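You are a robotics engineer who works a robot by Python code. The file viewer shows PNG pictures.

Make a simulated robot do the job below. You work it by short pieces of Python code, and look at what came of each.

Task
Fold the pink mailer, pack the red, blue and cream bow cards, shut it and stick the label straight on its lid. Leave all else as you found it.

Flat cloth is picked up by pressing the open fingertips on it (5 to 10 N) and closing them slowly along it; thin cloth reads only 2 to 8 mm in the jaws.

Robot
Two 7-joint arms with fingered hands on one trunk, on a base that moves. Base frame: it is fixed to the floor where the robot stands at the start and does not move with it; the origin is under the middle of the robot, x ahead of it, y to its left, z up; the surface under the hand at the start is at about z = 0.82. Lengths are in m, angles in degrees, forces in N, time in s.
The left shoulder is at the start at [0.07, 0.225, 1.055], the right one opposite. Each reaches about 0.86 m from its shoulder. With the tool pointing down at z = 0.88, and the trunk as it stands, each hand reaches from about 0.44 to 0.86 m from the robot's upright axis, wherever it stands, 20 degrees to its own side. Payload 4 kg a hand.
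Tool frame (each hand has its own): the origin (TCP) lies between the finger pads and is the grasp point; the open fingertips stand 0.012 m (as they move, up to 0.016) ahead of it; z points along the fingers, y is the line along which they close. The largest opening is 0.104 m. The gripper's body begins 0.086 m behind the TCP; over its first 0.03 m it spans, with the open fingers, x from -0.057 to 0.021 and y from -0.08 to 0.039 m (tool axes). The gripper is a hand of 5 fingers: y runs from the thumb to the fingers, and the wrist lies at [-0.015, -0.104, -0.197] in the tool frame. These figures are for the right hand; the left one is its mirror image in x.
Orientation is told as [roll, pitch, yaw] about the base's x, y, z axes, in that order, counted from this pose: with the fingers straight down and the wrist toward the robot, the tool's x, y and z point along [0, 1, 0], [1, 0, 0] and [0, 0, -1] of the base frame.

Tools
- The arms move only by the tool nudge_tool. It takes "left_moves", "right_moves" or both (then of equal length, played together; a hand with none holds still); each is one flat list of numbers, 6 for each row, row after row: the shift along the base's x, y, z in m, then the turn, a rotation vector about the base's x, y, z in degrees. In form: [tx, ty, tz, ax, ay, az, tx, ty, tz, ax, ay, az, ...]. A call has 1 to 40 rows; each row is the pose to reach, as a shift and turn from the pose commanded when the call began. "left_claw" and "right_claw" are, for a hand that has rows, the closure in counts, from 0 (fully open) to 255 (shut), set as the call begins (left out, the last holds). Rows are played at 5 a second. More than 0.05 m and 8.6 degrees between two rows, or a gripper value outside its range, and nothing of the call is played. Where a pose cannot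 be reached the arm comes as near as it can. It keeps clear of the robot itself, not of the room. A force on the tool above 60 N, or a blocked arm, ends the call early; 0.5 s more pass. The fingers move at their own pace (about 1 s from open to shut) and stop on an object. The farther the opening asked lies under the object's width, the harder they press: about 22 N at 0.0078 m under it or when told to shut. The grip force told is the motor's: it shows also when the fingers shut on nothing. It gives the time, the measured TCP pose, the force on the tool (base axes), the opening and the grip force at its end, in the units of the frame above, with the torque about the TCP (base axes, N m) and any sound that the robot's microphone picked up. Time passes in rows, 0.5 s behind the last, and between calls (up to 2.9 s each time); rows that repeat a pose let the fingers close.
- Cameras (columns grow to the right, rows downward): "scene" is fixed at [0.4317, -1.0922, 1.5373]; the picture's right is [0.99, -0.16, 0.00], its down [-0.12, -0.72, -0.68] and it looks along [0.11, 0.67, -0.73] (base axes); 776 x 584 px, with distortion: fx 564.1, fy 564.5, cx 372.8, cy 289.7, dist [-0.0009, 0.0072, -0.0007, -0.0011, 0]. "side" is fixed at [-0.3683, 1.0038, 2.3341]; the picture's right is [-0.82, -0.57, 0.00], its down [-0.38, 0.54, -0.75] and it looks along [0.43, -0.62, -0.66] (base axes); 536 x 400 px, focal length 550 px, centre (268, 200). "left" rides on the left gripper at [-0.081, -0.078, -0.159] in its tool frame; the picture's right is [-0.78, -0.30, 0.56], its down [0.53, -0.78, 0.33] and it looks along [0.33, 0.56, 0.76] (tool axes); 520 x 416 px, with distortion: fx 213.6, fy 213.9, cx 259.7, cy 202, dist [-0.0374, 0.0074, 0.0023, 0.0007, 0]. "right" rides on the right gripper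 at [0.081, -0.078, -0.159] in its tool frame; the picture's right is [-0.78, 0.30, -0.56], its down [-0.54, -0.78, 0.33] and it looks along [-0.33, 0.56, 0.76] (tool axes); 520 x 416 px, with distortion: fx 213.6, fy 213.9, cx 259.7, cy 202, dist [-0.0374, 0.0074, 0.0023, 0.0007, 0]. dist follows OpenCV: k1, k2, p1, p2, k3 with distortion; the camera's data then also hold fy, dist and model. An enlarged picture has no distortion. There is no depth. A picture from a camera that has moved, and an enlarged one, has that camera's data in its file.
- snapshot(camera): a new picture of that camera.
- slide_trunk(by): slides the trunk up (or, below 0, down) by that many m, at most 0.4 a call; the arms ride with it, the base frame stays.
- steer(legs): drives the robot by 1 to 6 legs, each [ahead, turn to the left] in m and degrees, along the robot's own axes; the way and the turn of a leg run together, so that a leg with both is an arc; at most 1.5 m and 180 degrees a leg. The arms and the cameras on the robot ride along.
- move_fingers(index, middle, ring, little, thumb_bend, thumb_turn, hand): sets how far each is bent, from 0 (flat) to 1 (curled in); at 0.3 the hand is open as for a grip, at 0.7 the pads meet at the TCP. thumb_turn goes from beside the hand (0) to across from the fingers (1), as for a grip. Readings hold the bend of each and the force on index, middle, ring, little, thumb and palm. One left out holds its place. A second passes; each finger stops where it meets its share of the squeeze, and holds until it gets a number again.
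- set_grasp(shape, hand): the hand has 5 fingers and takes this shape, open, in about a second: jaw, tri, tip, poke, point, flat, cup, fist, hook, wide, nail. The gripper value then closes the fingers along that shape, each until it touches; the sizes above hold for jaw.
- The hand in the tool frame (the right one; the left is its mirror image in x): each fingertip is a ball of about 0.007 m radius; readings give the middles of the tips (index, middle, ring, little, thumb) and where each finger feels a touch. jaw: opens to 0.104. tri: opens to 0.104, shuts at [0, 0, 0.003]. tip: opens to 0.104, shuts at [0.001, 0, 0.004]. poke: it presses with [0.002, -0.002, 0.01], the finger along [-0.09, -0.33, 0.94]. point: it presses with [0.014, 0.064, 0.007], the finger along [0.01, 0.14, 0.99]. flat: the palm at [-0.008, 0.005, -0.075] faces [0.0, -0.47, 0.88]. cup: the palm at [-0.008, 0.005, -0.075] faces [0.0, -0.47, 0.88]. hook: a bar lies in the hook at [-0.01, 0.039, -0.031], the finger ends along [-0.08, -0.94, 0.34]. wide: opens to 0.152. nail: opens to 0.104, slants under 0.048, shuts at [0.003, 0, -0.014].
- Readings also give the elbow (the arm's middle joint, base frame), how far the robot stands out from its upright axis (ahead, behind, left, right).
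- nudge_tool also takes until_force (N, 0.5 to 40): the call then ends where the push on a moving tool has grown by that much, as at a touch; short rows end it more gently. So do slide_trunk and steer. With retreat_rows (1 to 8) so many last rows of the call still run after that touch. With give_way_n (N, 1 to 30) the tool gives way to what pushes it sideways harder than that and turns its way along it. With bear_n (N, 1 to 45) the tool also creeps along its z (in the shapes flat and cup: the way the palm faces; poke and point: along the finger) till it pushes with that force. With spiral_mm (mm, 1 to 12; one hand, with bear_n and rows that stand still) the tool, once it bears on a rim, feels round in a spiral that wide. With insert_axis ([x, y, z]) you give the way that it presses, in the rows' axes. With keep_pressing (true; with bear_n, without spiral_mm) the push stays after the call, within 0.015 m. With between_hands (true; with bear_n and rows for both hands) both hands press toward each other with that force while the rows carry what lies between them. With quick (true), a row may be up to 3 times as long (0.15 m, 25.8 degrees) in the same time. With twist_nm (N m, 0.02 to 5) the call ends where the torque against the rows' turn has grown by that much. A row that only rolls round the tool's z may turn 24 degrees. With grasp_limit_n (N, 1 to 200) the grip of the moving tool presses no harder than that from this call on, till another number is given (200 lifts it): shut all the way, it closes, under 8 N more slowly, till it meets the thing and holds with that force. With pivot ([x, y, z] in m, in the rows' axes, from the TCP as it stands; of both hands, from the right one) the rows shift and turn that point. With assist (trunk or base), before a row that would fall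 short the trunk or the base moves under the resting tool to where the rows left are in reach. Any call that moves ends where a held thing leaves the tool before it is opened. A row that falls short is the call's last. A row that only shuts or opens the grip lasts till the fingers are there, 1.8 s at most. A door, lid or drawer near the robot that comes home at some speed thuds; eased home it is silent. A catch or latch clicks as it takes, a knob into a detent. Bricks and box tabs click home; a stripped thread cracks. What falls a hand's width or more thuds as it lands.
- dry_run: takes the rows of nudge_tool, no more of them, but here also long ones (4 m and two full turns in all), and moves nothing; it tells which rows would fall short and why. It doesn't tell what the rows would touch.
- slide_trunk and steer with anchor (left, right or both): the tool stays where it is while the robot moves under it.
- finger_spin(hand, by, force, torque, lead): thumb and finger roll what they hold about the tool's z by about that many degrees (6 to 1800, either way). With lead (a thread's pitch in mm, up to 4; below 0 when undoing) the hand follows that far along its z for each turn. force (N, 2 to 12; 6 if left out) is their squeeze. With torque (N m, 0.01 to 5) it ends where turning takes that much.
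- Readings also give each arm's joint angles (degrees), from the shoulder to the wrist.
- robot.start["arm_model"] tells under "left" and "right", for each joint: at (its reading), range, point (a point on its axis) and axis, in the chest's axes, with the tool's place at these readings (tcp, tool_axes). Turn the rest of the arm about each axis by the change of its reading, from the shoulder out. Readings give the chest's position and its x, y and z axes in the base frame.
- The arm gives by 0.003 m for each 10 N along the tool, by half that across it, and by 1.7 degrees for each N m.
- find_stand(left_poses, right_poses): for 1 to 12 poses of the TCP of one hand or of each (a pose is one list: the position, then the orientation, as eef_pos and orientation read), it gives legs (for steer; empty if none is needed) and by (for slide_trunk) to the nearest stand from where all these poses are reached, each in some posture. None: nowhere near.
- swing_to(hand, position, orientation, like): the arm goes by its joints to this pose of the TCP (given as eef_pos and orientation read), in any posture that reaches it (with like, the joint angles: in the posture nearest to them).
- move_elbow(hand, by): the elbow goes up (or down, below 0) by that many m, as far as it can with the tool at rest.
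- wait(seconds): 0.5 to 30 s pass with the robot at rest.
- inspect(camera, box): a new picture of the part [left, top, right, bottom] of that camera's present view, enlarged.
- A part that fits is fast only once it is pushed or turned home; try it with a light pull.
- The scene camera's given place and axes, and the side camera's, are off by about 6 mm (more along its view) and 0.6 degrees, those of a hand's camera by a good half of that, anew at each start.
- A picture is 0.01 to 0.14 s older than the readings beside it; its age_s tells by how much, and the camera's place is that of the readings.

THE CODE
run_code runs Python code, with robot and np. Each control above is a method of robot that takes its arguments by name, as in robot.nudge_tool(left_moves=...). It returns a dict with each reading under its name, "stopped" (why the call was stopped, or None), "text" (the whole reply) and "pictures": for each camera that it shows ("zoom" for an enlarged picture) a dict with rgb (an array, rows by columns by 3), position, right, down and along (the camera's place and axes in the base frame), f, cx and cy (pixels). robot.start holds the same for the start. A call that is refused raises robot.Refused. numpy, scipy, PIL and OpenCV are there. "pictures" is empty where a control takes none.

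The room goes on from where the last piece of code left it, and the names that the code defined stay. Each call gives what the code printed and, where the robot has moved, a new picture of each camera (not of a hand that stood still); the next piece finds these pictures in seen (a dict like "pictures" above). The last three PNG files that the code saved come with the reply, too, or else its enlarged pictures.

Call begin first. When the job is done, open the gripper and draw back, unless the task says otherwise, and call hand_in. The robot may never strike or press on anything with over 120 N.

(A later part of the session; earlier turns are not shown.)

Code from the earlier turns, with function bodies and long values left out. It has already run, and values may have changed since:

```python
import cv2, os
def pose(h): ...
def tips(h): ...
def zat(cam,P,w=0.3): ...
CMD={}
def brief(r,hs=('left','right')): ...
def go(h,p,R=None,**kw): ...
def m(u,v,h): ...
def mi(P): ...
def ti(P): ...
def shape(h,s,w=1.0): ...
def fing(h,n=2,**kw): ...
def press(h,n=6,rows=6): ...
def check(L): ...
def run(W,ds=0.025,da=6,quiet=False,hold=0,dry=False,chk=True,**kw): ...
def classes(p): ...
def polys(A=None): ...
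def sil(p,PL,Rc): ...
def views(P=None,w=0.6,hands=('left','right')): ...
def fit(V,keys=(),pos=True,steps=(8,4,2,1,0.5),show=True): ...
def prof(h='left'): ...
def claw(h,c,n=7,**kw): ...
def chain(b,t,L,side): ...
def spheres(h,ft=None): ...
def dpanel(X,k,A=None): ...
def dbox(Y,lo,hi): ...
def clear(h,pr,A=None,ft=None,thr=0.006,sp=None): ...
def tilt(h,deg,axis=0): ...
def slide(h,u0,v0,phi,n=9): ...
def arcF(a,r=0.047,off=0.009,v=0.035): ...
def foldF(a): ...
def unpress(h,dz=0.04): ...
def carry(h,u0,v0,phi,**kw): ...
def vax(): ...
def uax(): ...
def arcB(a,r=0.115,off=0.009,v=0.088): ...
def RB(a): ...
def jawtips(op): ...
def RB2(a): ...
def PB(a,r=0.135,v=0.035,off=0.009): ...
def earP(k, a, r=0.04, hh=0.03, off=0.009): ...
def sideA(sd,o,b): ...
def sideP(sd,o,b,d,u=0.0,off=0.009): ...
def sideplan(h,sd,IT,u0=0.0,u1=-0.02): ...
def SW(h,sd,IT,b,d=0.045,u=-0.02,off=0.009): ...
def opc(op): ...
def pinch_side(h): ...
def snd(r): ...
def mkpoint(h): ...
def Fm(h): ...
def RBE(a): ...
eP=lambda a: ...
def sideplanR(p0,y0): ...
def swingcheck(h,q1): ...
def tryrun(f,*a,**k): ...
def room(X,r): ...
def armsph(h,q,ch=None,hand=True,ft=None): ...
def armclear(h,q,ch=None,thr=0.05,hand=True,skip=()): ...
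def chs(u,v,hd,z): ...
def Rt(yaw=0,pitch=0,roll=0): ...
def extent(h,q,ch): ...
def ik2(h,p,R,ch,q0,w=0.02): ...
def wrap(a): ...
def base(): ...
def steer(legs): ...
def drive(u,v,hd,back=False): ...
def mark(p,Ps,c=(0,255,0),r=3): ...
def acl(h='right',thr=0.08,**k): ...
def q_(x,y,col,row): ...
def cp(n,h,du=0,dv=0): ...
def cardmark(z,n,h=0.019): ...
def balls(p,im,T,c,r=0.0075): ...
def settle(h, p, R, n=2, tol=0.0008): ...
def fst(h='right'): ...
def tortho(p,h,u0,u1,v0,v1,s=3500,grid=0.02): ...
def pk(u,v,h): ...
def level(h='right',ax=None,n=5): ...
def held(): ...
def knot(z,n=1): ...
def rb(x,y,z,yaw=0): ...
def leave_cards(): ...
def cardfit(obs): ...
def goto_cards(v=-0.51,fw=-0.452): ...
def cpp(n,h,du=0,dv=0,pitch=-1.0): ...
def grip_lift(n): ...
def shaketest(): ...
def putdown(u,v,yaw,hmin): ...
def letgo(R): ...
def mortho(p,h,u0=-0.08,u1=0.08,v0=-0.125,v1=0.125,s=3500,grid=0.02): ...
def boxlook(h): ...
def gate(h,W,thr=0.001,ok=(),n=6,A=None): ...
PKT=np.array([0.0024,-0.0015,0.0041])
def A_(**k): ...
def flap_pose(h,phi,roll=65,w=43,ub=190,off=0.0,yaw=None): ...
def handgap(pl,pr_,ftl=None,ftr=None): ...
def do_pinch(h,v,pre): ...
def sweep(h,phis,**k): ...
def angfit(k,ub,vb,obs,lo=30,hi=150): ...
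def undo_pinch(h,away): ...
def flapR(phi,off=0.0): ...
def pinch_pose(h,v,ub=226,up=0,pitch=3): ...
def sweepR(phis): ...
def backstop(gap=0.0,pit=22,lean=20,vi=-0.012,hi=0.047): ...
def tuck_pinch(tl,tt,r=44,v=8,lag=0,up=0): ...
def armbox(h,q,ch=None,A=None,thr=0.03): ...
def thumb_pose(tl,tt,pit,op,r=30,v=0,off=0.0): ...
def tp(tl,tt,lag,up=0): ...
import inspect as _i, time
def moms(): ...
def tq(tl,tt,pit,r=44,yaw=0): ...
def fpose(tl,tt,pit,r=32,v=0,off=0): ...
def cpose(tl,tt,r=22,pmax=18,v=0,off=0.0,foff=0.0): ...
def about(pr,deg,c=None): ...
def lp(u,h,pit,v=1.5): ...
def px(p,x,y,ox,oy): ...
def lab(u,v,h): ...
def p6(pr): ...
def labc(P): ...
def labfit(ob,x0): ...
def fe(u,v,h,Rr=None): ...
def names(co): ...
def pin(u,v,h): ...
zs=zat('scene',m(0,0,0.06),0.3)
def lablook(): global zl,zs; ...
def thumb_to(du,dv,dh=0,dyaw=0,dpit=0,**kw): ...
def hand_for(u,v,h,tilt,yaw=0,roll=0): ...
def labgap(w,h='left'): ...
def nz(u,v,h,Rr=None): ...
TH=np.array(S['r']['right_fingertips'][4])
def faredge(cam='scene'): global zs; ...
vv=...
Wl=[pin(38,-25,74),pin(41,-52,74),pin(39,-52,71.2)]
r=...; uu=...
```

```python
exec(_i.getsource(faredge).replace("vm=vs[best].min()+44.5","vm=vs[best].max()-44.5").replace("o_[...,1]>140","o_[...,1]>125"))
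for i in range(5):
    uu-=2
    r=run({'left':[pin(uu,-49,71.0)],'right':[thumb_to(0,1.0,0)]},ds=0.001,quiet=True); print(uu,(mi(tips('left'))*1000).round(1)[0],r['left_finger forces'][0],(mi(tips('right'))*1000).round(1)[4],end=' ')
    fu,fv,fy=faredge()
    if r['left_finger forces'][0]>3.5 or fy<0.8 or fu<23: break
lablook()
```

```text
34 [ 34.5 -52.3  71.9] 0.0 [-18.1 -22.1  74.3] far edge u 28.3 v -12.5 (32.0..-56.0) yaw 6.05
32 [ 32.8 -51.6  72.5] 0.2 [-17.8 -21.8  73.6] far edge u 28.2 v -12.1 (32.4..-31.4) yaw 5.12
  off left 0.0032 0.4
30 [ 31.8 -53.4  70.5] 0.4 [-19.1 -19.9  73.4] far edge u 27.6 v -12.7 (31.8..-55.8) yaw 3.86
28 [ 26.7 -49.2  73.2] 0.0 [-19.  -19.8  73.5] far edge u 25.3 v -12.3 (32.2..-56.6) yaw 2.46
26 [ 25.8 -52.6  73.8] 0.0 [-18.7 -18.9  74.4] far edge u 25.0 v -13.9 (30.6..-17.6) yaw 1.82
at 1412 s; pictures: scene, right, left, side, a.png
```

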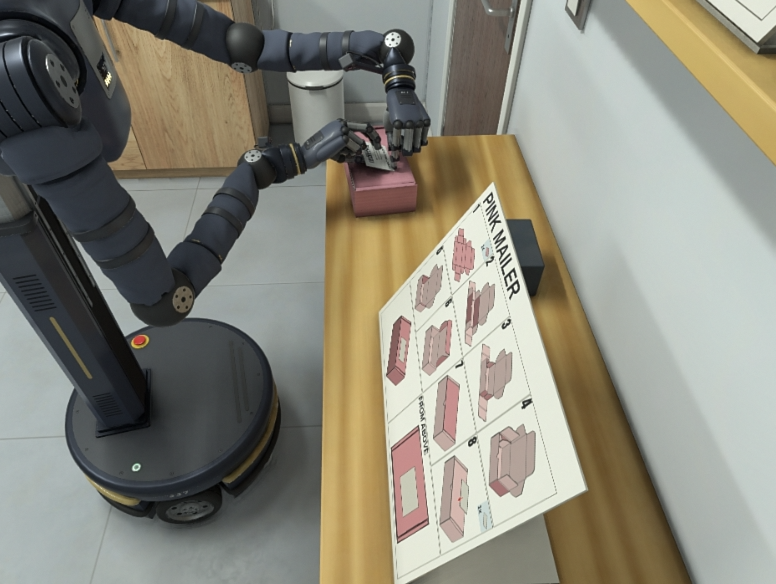

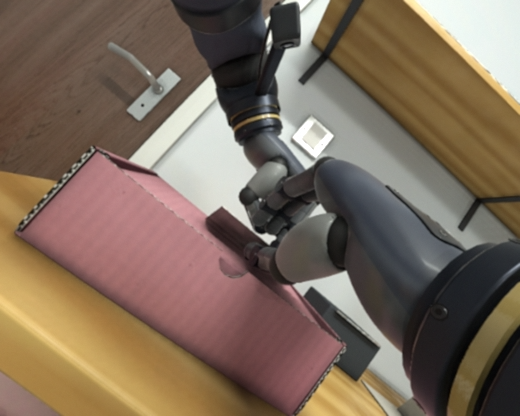

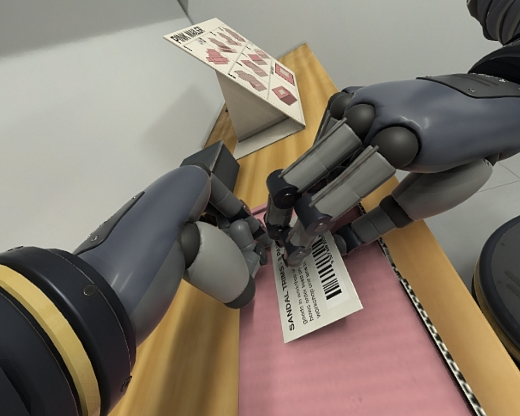

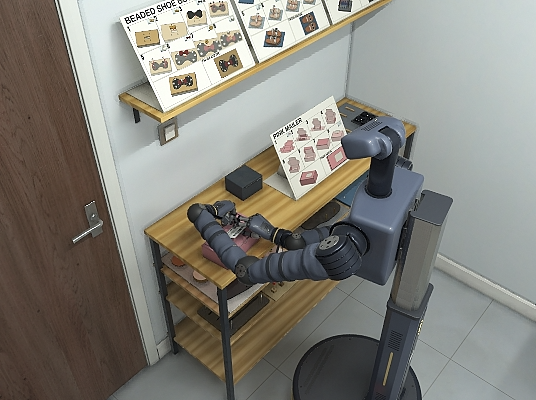

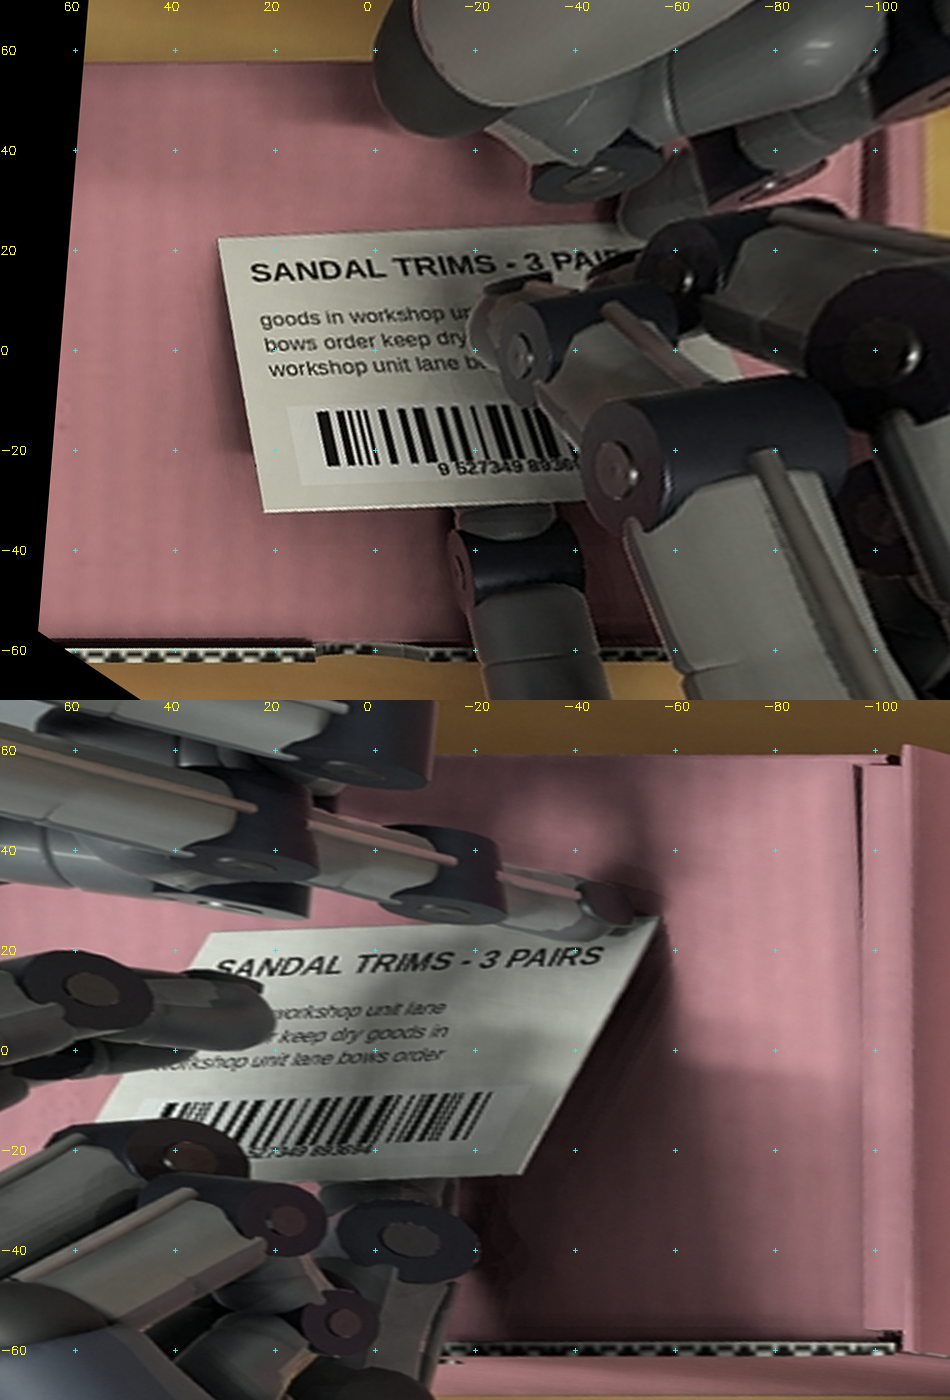

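```python
import inspect as _i
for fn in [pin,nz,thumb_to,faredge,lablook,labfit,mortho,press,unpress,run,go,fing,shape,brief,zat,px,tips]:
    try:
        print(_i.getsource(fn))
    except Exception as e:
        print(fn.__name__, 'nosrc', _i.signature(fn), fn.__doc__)
lablook()
```

```text
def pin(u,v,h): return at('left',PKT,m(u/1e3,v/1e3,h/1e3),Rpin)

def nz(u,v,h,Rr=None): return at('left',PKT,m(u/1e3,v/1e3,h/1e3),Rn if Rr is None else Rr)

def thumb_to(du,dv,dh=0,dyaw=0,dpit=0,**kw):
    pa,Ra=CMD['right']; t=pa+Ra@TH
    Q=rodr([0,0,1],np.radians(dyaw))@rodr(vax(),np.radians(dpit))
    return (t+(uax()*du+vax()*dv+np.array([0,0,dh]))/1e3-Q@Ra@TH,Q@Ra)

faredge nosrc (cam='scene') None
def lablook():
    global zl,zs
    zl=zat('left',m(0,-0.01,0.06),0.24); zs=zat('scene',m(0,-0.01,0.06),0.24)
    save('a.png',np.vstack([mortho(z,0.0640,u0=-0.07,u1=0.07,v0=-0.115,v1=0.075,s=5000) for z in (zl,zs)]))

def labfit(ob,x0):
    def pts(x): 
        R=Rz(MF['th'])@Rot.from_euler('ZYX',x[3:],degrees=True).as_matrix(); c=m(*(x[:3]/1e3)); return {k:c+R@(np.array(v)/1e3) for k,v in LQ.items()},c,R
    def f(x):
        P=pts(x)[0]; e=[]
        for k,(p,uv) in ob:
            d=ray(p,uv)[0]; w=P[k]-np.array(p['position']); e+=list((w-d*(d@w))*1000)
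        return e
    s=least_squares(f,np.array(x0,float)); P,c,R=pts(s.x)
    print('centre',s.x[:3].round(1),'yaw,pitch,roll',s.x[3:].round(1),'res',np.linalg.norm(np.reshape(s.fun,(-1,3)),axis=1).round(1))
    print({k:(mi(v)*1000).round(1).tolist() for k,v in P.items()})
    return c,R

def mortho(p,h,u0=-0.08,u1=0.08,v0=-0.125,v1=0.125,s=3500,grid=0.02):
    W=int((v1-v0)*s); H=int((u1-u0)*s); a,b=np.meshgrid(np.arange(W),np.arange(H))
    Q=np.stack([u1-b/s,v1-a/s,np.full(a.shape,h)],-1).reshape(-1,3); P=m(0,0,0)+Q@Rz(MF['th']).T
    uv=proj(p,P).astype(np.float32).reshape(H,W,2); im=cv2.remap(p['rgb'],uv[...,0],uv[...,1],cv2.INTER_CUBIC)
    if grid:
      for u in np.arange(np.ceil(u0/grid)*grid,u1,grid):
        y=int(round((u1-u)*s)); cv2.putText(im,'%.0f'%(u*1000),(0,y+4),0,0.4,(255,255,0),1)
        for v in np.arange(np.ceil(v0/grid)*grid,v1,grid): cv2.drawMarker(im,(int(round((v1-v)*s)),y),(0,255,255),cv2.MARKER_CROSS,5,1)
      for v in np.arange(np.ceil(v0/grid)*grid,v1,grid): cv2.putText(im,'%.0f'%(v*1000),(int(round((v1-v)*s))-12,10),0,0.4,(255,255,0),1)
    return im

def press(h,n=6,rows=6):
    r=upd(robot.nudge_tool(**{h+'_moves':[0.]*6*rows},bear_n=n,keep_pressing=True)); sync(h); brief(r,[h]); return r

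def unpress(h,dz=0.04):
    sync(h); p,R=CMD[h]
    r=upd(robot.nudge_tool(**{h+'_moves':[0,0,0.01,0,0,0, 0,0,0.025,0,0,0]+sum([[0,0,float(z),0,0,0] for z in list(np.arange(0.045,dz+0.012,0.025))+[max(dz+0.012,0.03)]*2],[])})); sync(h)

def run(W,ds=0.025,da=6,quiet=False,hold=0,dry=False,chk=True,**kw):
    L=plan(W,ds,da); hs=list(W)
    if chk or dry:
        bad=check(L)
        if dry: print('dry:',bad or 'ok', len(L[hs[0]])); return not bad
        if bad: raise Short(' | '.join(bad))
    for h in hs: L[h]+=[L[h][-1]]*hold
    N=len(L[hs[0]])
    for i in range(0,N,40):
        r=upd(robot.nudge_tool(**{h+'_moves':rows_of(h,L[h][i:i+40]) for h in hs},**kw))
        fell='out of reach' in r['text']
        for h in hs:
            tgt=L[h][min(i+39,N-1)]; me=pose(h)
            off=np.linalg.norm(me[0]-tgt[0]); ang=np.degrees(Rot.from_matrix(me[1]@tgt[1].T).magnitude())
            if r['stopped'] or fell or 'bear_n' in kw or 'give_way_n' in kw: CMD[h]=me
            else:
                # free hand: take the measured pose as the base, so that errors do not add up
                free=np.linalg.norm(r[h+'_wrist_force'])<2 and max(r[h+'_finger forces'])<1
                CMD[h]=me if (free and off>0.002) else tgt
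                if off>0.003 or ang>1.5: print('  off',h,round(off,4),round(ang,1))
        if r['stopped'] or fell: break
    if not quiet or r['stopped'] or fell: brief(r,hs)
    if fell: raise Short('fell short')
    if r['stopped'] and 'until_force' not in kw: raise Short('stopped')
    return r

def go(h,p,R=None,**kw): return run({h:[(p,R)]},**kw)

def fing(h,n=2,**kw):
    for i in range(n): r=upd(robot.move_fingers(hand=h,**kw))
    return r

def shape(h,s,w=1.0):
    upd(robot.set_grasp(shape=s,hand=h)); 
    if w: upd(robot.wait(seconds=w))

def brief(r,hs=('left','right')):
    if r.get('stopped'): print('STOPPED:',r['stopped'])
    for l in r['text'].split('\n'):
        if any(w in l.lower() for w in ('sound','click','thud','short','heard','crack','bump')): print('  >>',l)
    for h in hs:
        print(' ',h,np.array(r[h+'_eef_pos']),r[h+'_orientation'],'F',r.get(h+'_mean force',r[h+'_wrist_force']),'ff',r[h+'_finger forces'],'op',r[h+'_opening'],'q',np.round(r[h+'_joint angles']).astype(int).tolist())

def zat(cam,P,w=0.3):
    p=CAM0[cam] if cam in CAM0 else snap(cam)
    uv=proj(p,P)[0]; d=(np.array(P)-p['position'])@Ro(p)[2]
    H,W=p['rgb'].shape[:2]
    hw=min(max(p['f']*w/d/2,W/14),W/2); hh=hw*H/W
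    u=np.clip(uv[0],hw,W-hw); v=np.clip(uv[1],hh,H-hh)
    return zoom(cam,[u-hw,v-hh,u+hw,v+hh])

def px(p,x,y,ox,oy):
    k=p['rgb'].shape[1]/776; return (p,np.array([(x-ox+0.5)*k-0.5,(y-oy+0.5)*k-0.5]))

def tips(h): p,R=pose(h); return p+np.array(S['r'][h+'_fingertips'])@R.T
at 1412 s; pictures: a.png
```

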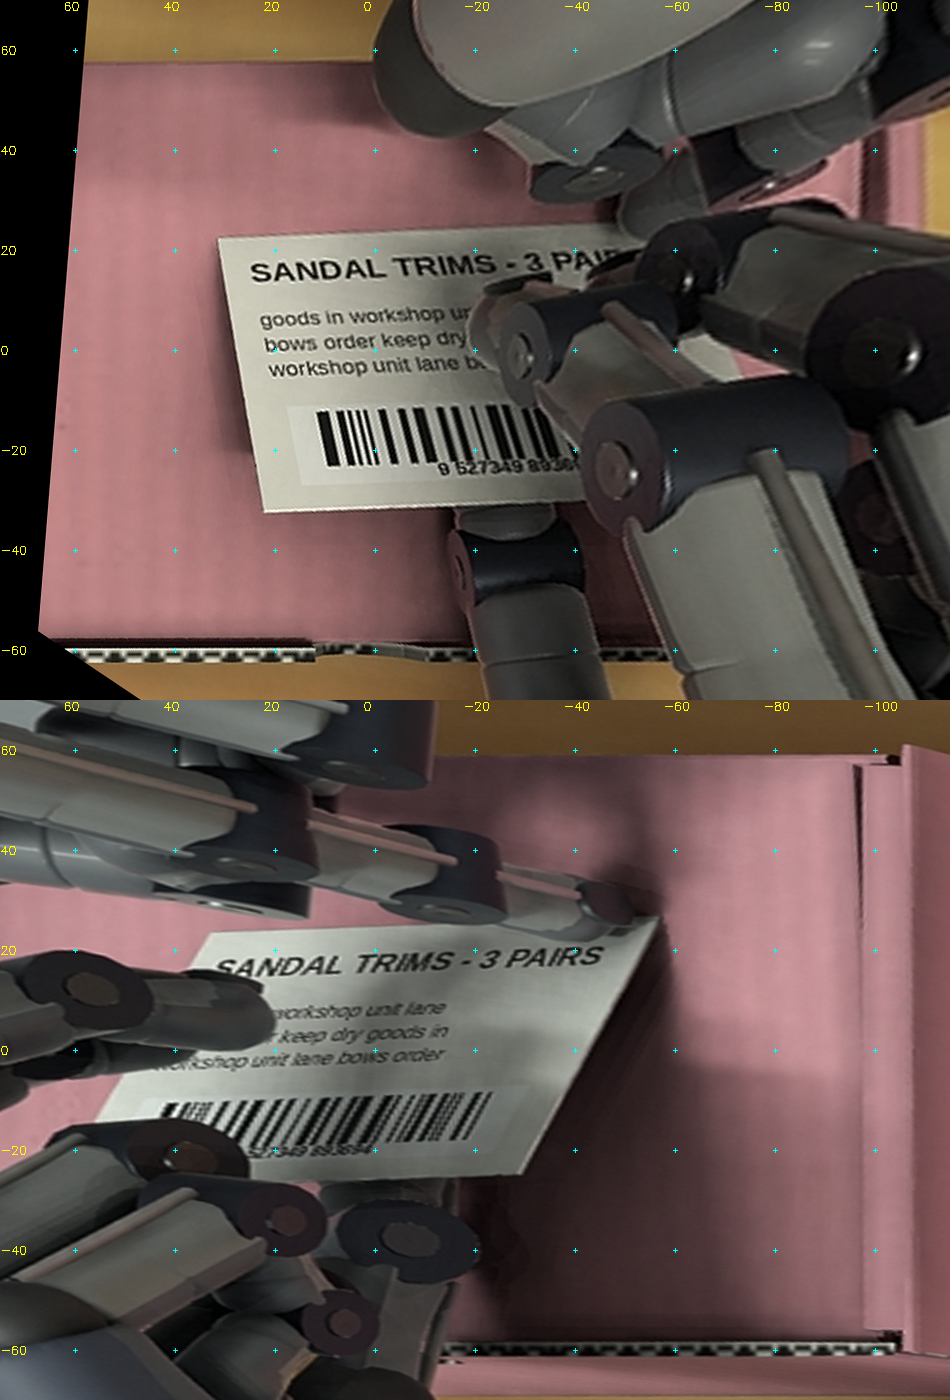

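```python
print(mi(tips('left')[0])*1000, mi(tips('right')[4])*1000)
run({'left':[pin(24,-49,71)],'right':[thumb_to(-0.5,1)]},ds=0.002,hold=2)
print(mi(tips('left')[0])*1000, mi(tips('right')[4])*1000)
lablook(); faredge()
```

```text
[ 25.773  -52.5529  73.8092] [-18.7143 -18.9006  74.4425]
  left [ 0.619  -0.18    0.8966] [-9.5, -18.2, -83.1] F [0.11, -0.11, -0.2] ff [0.1, 0.0, 0.1, 0.1, 0.1, 0.1] op 0.0001 q [54, 7, -39, 54, 88, -79, -63]
  right [ 0.5745 -0.1453  0.9054] [-13.4, -57.5, 20.5] F [0.0, -0.22, 0.06] ff [0.0, 0.0, 0.1, 0.1, 0.1, 0.1] op 0.0162 q [11, 11, -54, 102, -73, -51, 75]
[ 24.6751 -51.949   74.5092] [-19.4132 -17.388   74.6413]
far edge u 25.4 v -13.3 (31.2..-4.4) yaw 0.60
at 1413 s; pictures: scene, side, a.png
```

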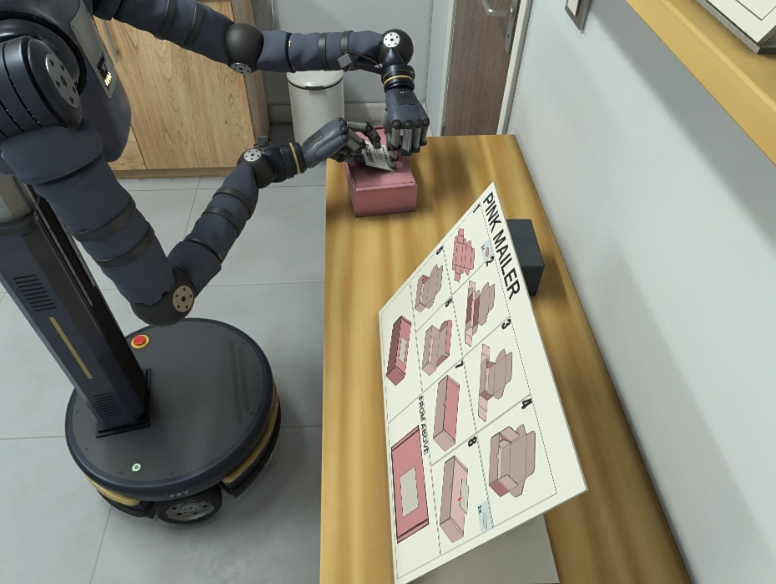

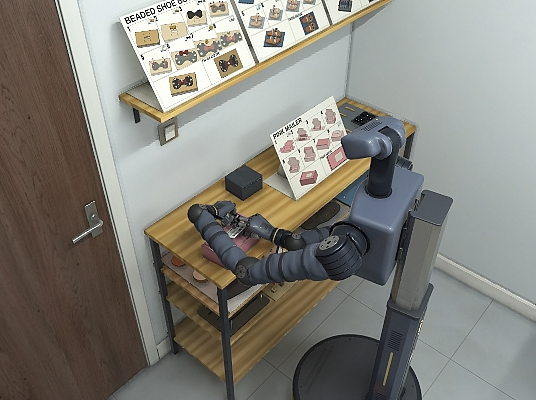

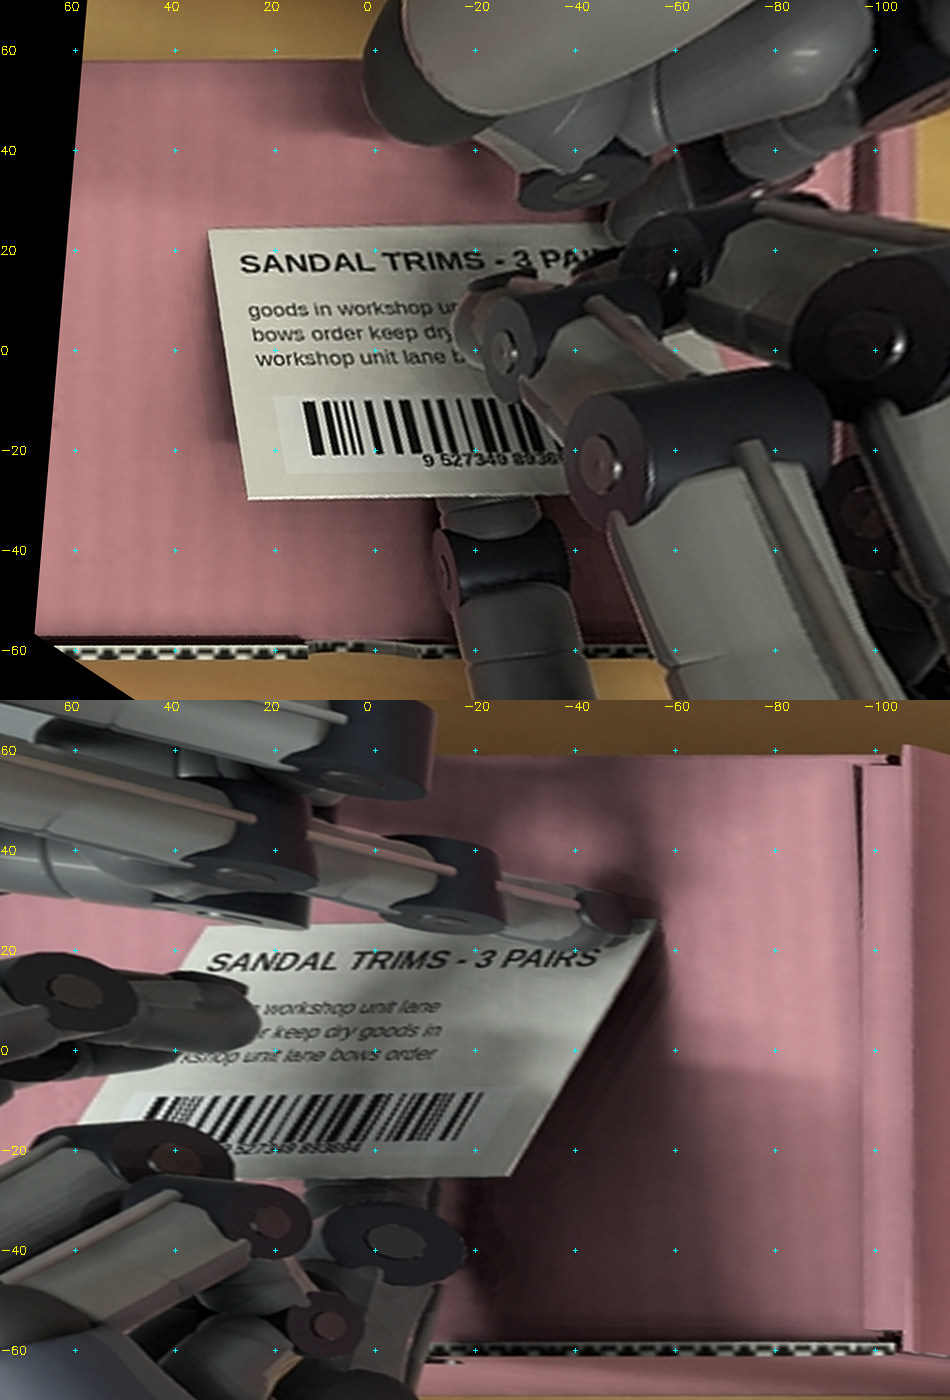

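```python
print(PKT,TH)
print([ (mi(t)*1000).round(1).tolist() for t in tips('right')])
print([ (mi(t)*1000).round(1).tolist() for t in tips('left')])
print(mi(CMD['left'][0]+CMD['left'][1]@PKT)*1000, mi(pose('left')[0]+pose('left')[1]@PKT)*1000)
for P in [pin(24,-49,71),pin(34,-49,85),pin(40,0,90),pin(30,45,90),pin(17,45,72),pin(17,32,72)]:
    print(handgap(P,CMD['right']))
run({'left':[pin(30,-49,76),pin(36,-49,90),pin(40,0,92),pin(30,46,90),pin(18,46,74)]},dry=True)
```

```text
[ 0.0024 -0.0015  0.0041] [-0.0006 -0.0108  0.0033]
[[-3.8, -5.5, 100.0], [-2.2, -21.6, 101.2], [-71.0, -44.7, 119.6], [-75.3, -56.4, 122.0], [-19.4, -17.4, 74.6]]
[[24.7, -51.9, 74.5], [41.8, -30.1, 118.3], [58.9, -24.9, 121.7], [70.3, -19.0, 126.0], [26.3, -33.3, 114.8]]
[ 28.7294 -48.6652  70.2509] [ 29.1851 -49.6287  71.9137]
('thumb1', 'mid2', 8)
('thumb1', 'mid2', 19)
('ind2', 'ind2', 28)
('ind2', 'ind2', 44)
('mid0', 'ind2', 37)
('ind1', 'ind2', 26)
dry: ok 7
at 1413 s; pictures: scene, side
```

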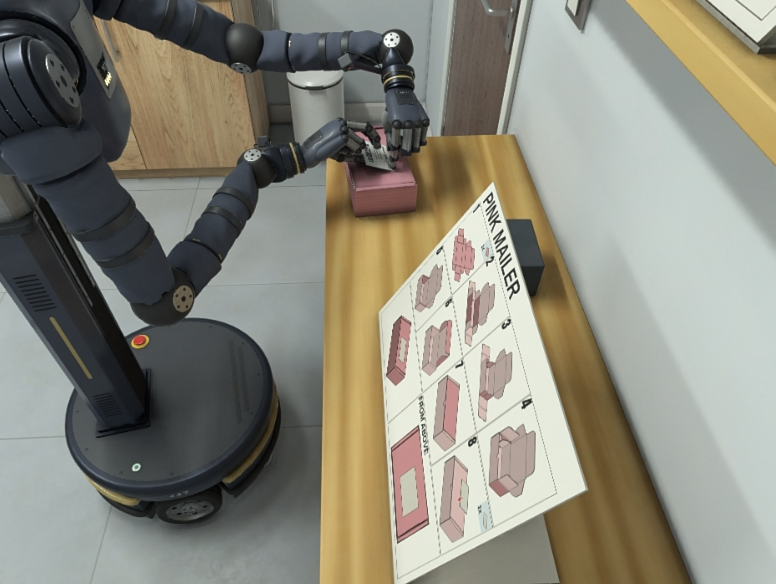

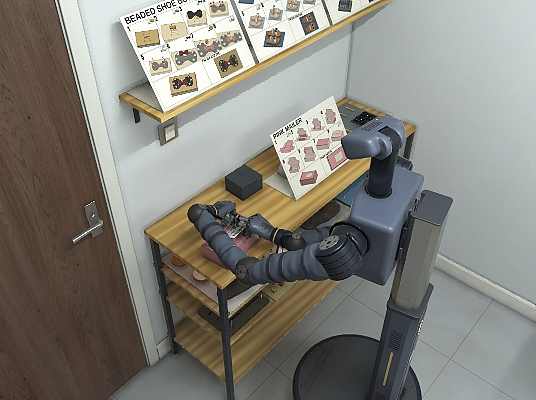

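```python
run({'left':[pin(30,-49,76),pin(36,-49,90),pin(40,0,92),pin(30,48,90),pin(19,48,76)]},ds=0.015,hold=2)
print(mi(tips('left')[0])*1000, mi(tips('right')[4])*1000)
lablook(); faredge()
```

```text
left [ 0.6142 -0.0821  0.9009] [-9.5, -18.3, -83.1] F [0.3, -0.12, -0.06] ff [0.0, 0.1, 0.0, 0.1, 0.1, 0.1] op 0.0001 q [52, 17, -36, 56, 92, -86, -67]
[20.2173 45.9635 78.8122] [-19.1136 -17.4891  74.3413]
far edge u 26.3 v -10.7 (33.8..-55.6) yaw 1.24
at 1416 s; pictures: scene, left, side, a.png
```

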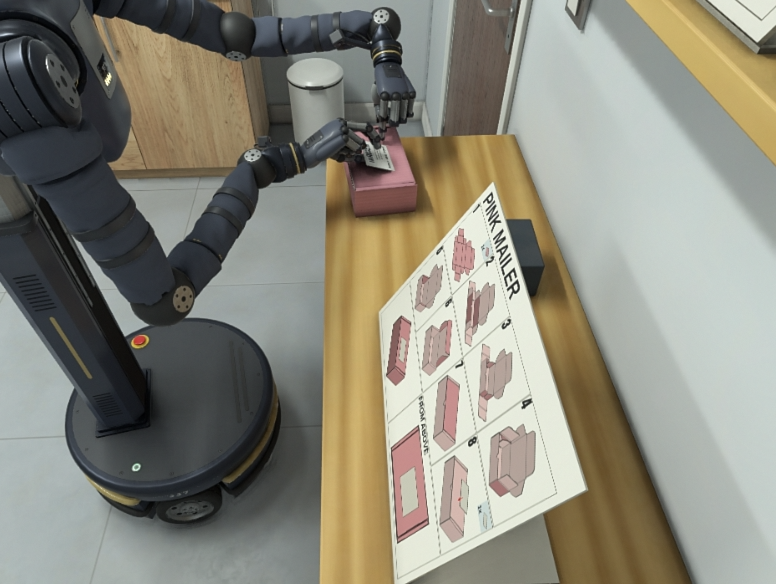

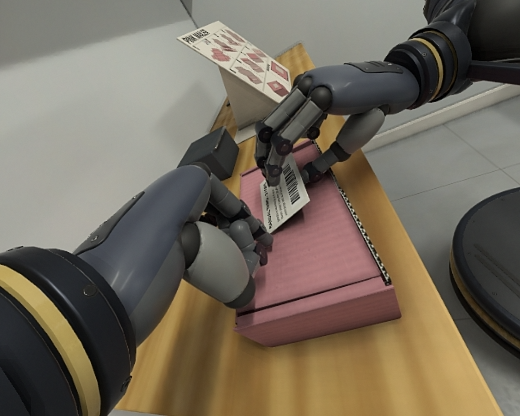

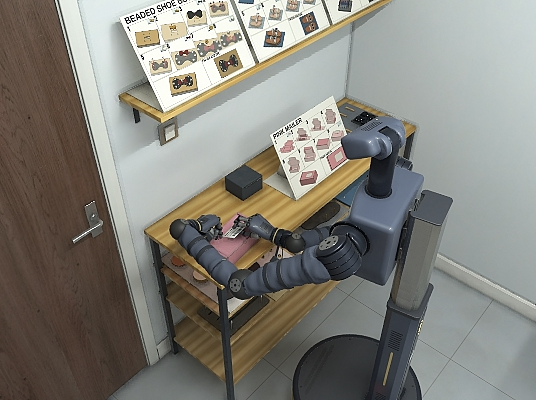

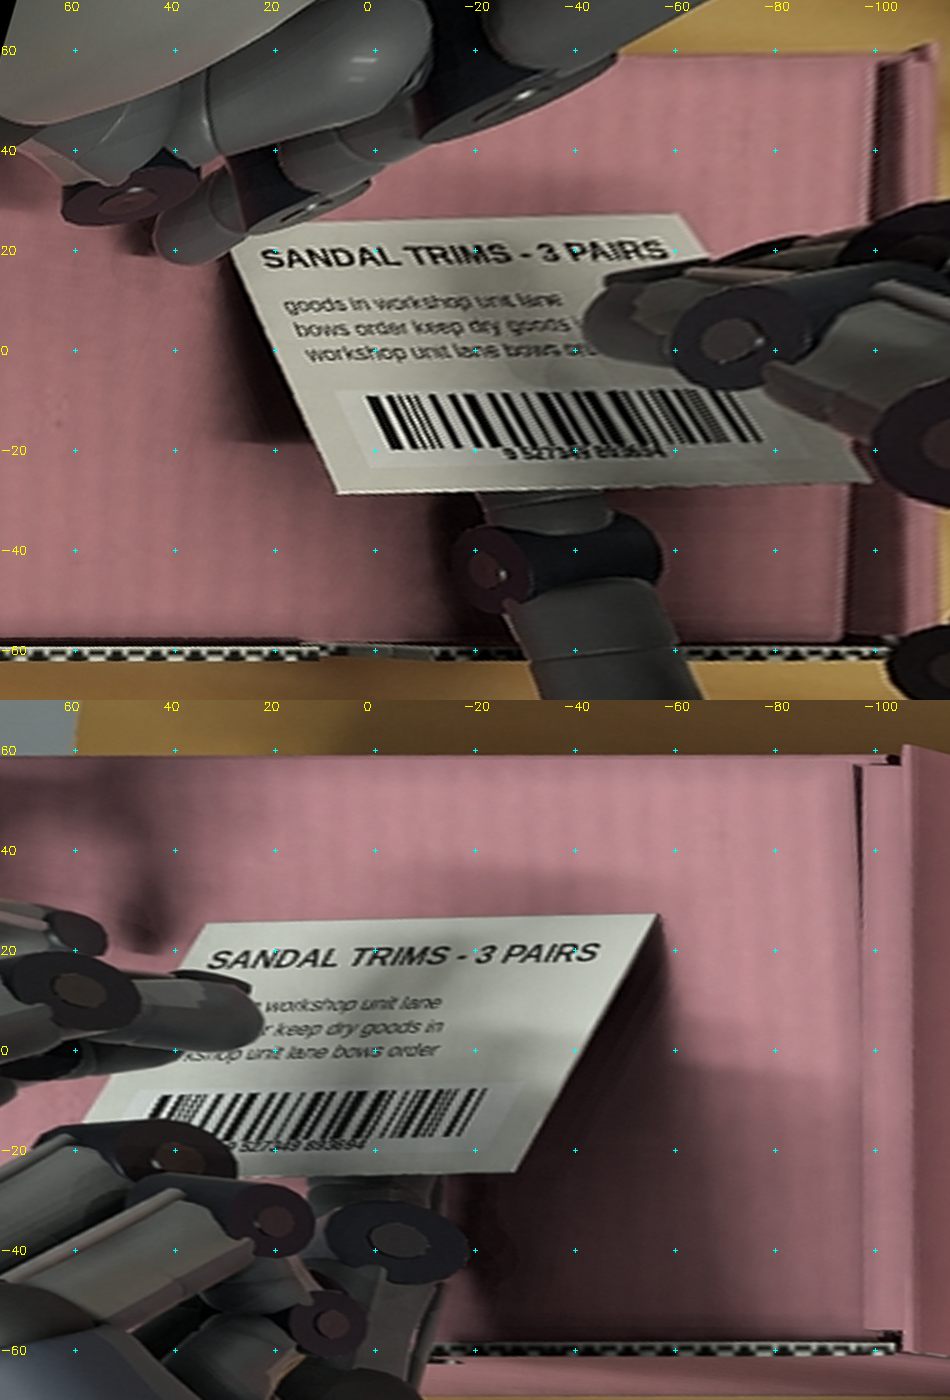

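```python
run({'left':[pin(17,44,71),pin(17,42,69)]},ds=0.003,hold=2)
print(mi(tips('left')[0])*1000, mi(tips('right')[4])*1000)
faredge()
run({'left':[pin(17,36.5,69)],'right':[thumb_to(0,-2.5)]},ds=0.001,hold=2)
print(mi(tips('left')[0])*1000, mi(tips('right')[4])*1000)
lablook(); faredge()
```

```text
left [ 0.6112 -0.0878  0.8938] [-9.5, -18.2, -83.0] F [0.0, 0.09, -0.36] ff [0.1, 0.0, 0.0, 0.1, 0.0, 0.0] op 0.0001 q [52, 16, -36, 56, 92, -85, -68]
[17.2007 40.2727 71.7092] [-19.1136 -17.4891  74.2413]
far edge u 26.4 v -10.7 (33.8..-55.6) yaw 1.33
  left [ 0.6118 -0.0934  0.8945] [-9.5, -18.2, -83.0] F [-0.3, -0.04, -0.14] ff [0.0, 0.0, 0.0, 0.0, 0.0, 0.1] op 0.0001 q [52, 16, -36, 57, 92, -85, -67]
  right [ 0.5742 -0.1472  0.9052] [-13.4, -57.5, 20.5] F [0.74, 0.07, 0.76] ff [0.0, 0.0, 0.1, 0.1, 0.1, 0.1] op 0.0162 q [11, 11, -54, 102, -73, -51, 75]
[17.7811 34.6706 72.4092] [-19.7198 -19.287   74.4413]
far edge u 27.9 v -15.7 (28.8..-58.4) yaw 2.61
at 1419 s; pictures: scene, left, side, a.png
```

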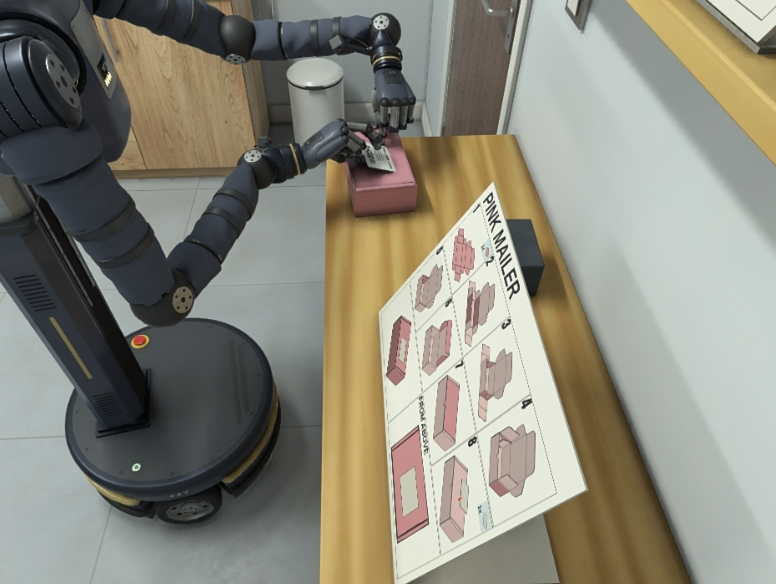

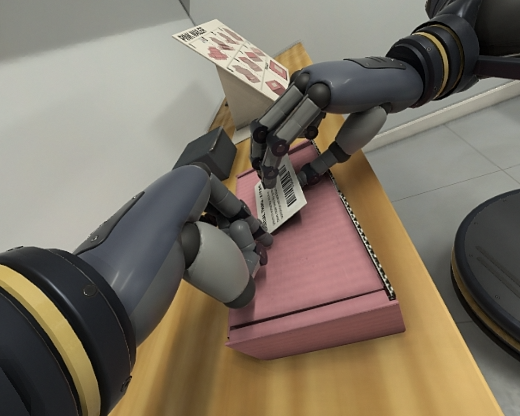

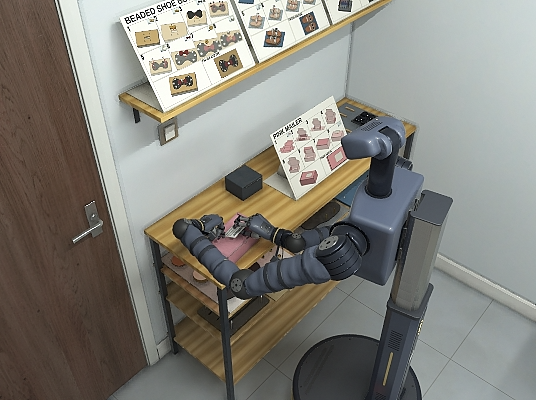

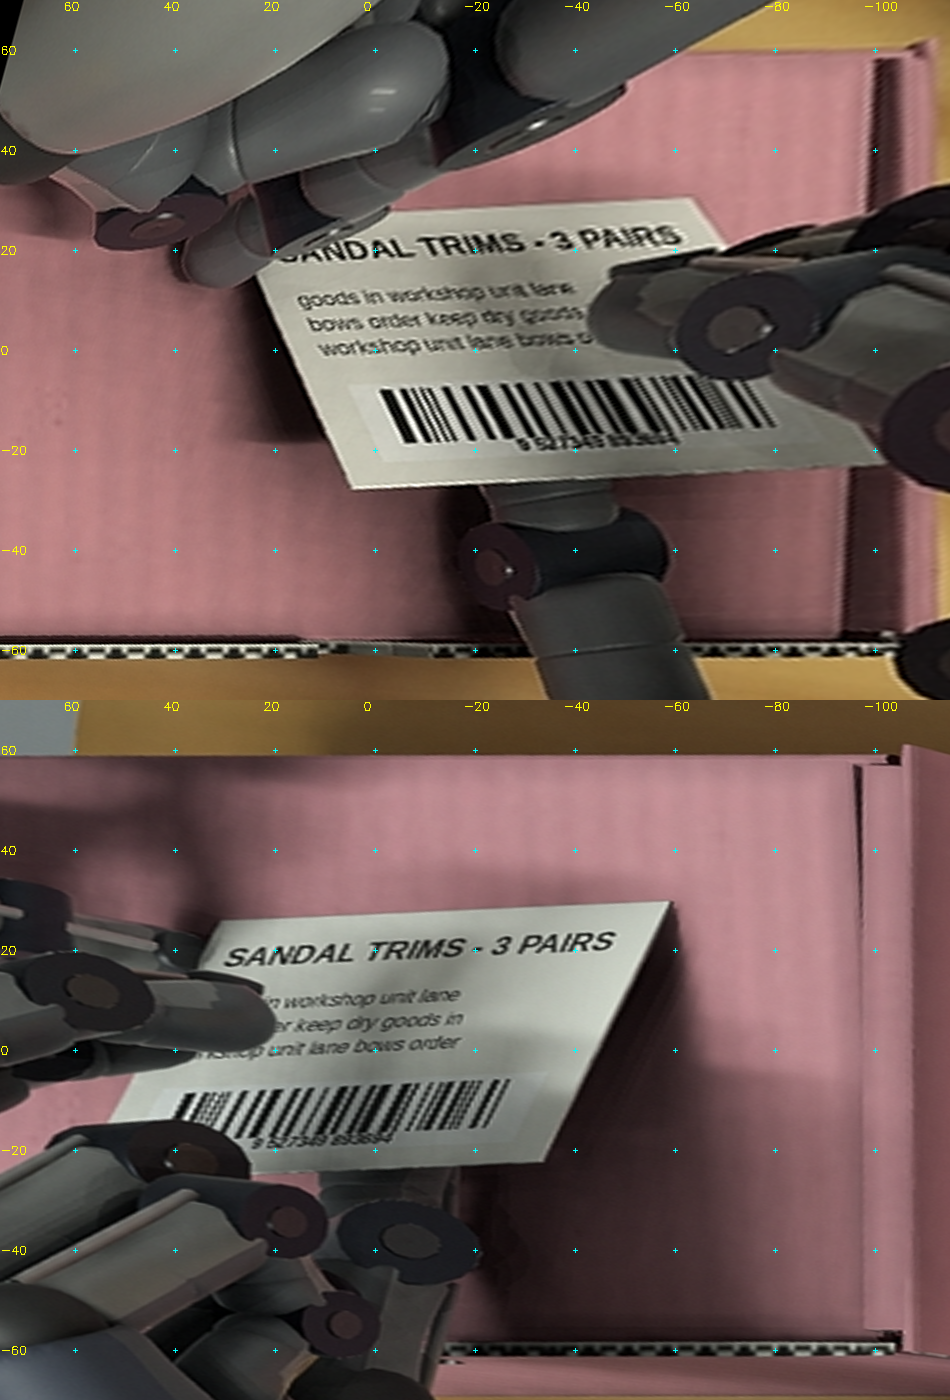

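```python
run({'left':[pin(19,38,69),pin(20,36.5,67.8),pin(20.5,31,67.8)]},ds=0.001,hold=2)
print(mi(tips('left')[0])*1000, mi(tips('right')[4])*1000)
lablook(); faredge()
```

```text
left [ 0.6148 -0.101   0.8939] [-9.5, -18.3, -83.1] F [-0.18, 0.32, 1.62] ff [1.5, 0.0, 0.1, 0.0, 0.0, 0.1] op 0.0001 q [52, 15, -36, 55, 92, -84, -68]
[20.7514 27.0615 71.8122] [-19.8205 -19.4866  74.5413]
far edge u 29.8 v -21.5 (23.0..-65.4) yaw 1.58
at 1422 s; pictures: scene, left, side, a.png
```

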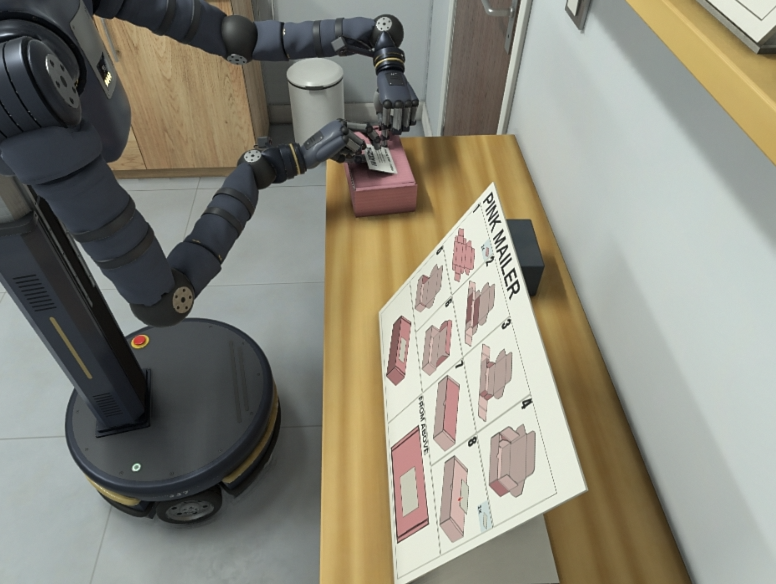

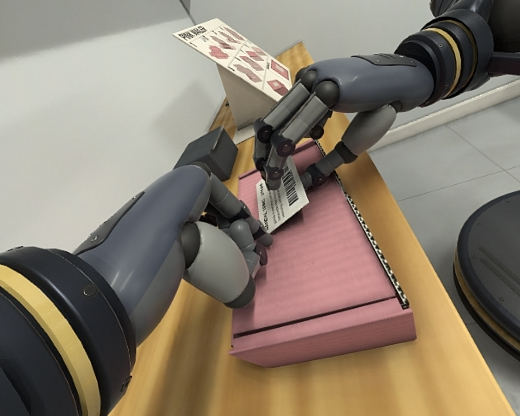

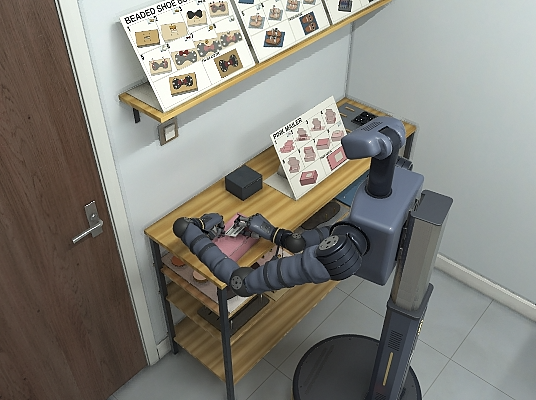

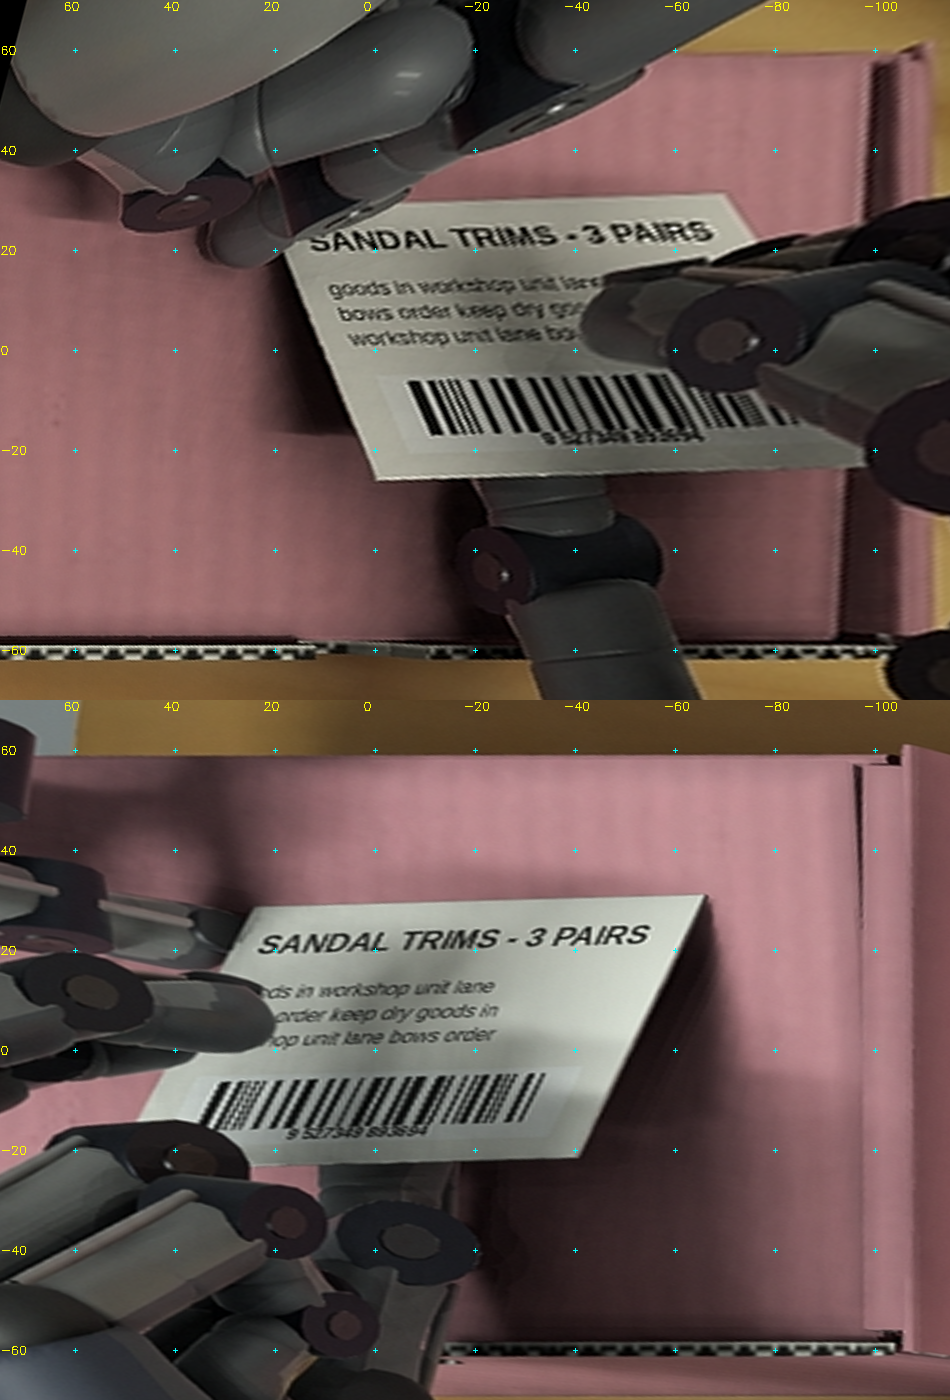

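```python
run({'left':[pin(21,36,70),pin(24,40,84),pin(42,10,90),pin(43,-54,88),pin(41,-55,73),pin(39,-55,69)]},ds=0.015,hold=2)
print(mi(tips('left')[0])*1000, mi(tips('right')[4])*1000)
faredge()
lablook()
```

```text
left [ 0.6336 -0.1867  0.8938] [-9.5, -18.3, -83.1] F [0.01, 0.01, 0.45] ff [0.4, 0.0, 0.1, 0.0, 0.0, 0.0] op 0.0001 q [56, 4, -38, 46, 87, -79, -66]
[ 38.4531 -57.6782  71.5701] [-19.5205 -19.4877  74.3413]
far edge u 30.7 v -20.9 (23.6..-65.8) yaw 0.89
at 1425 s; pictures: scene, left, side, a.png
```

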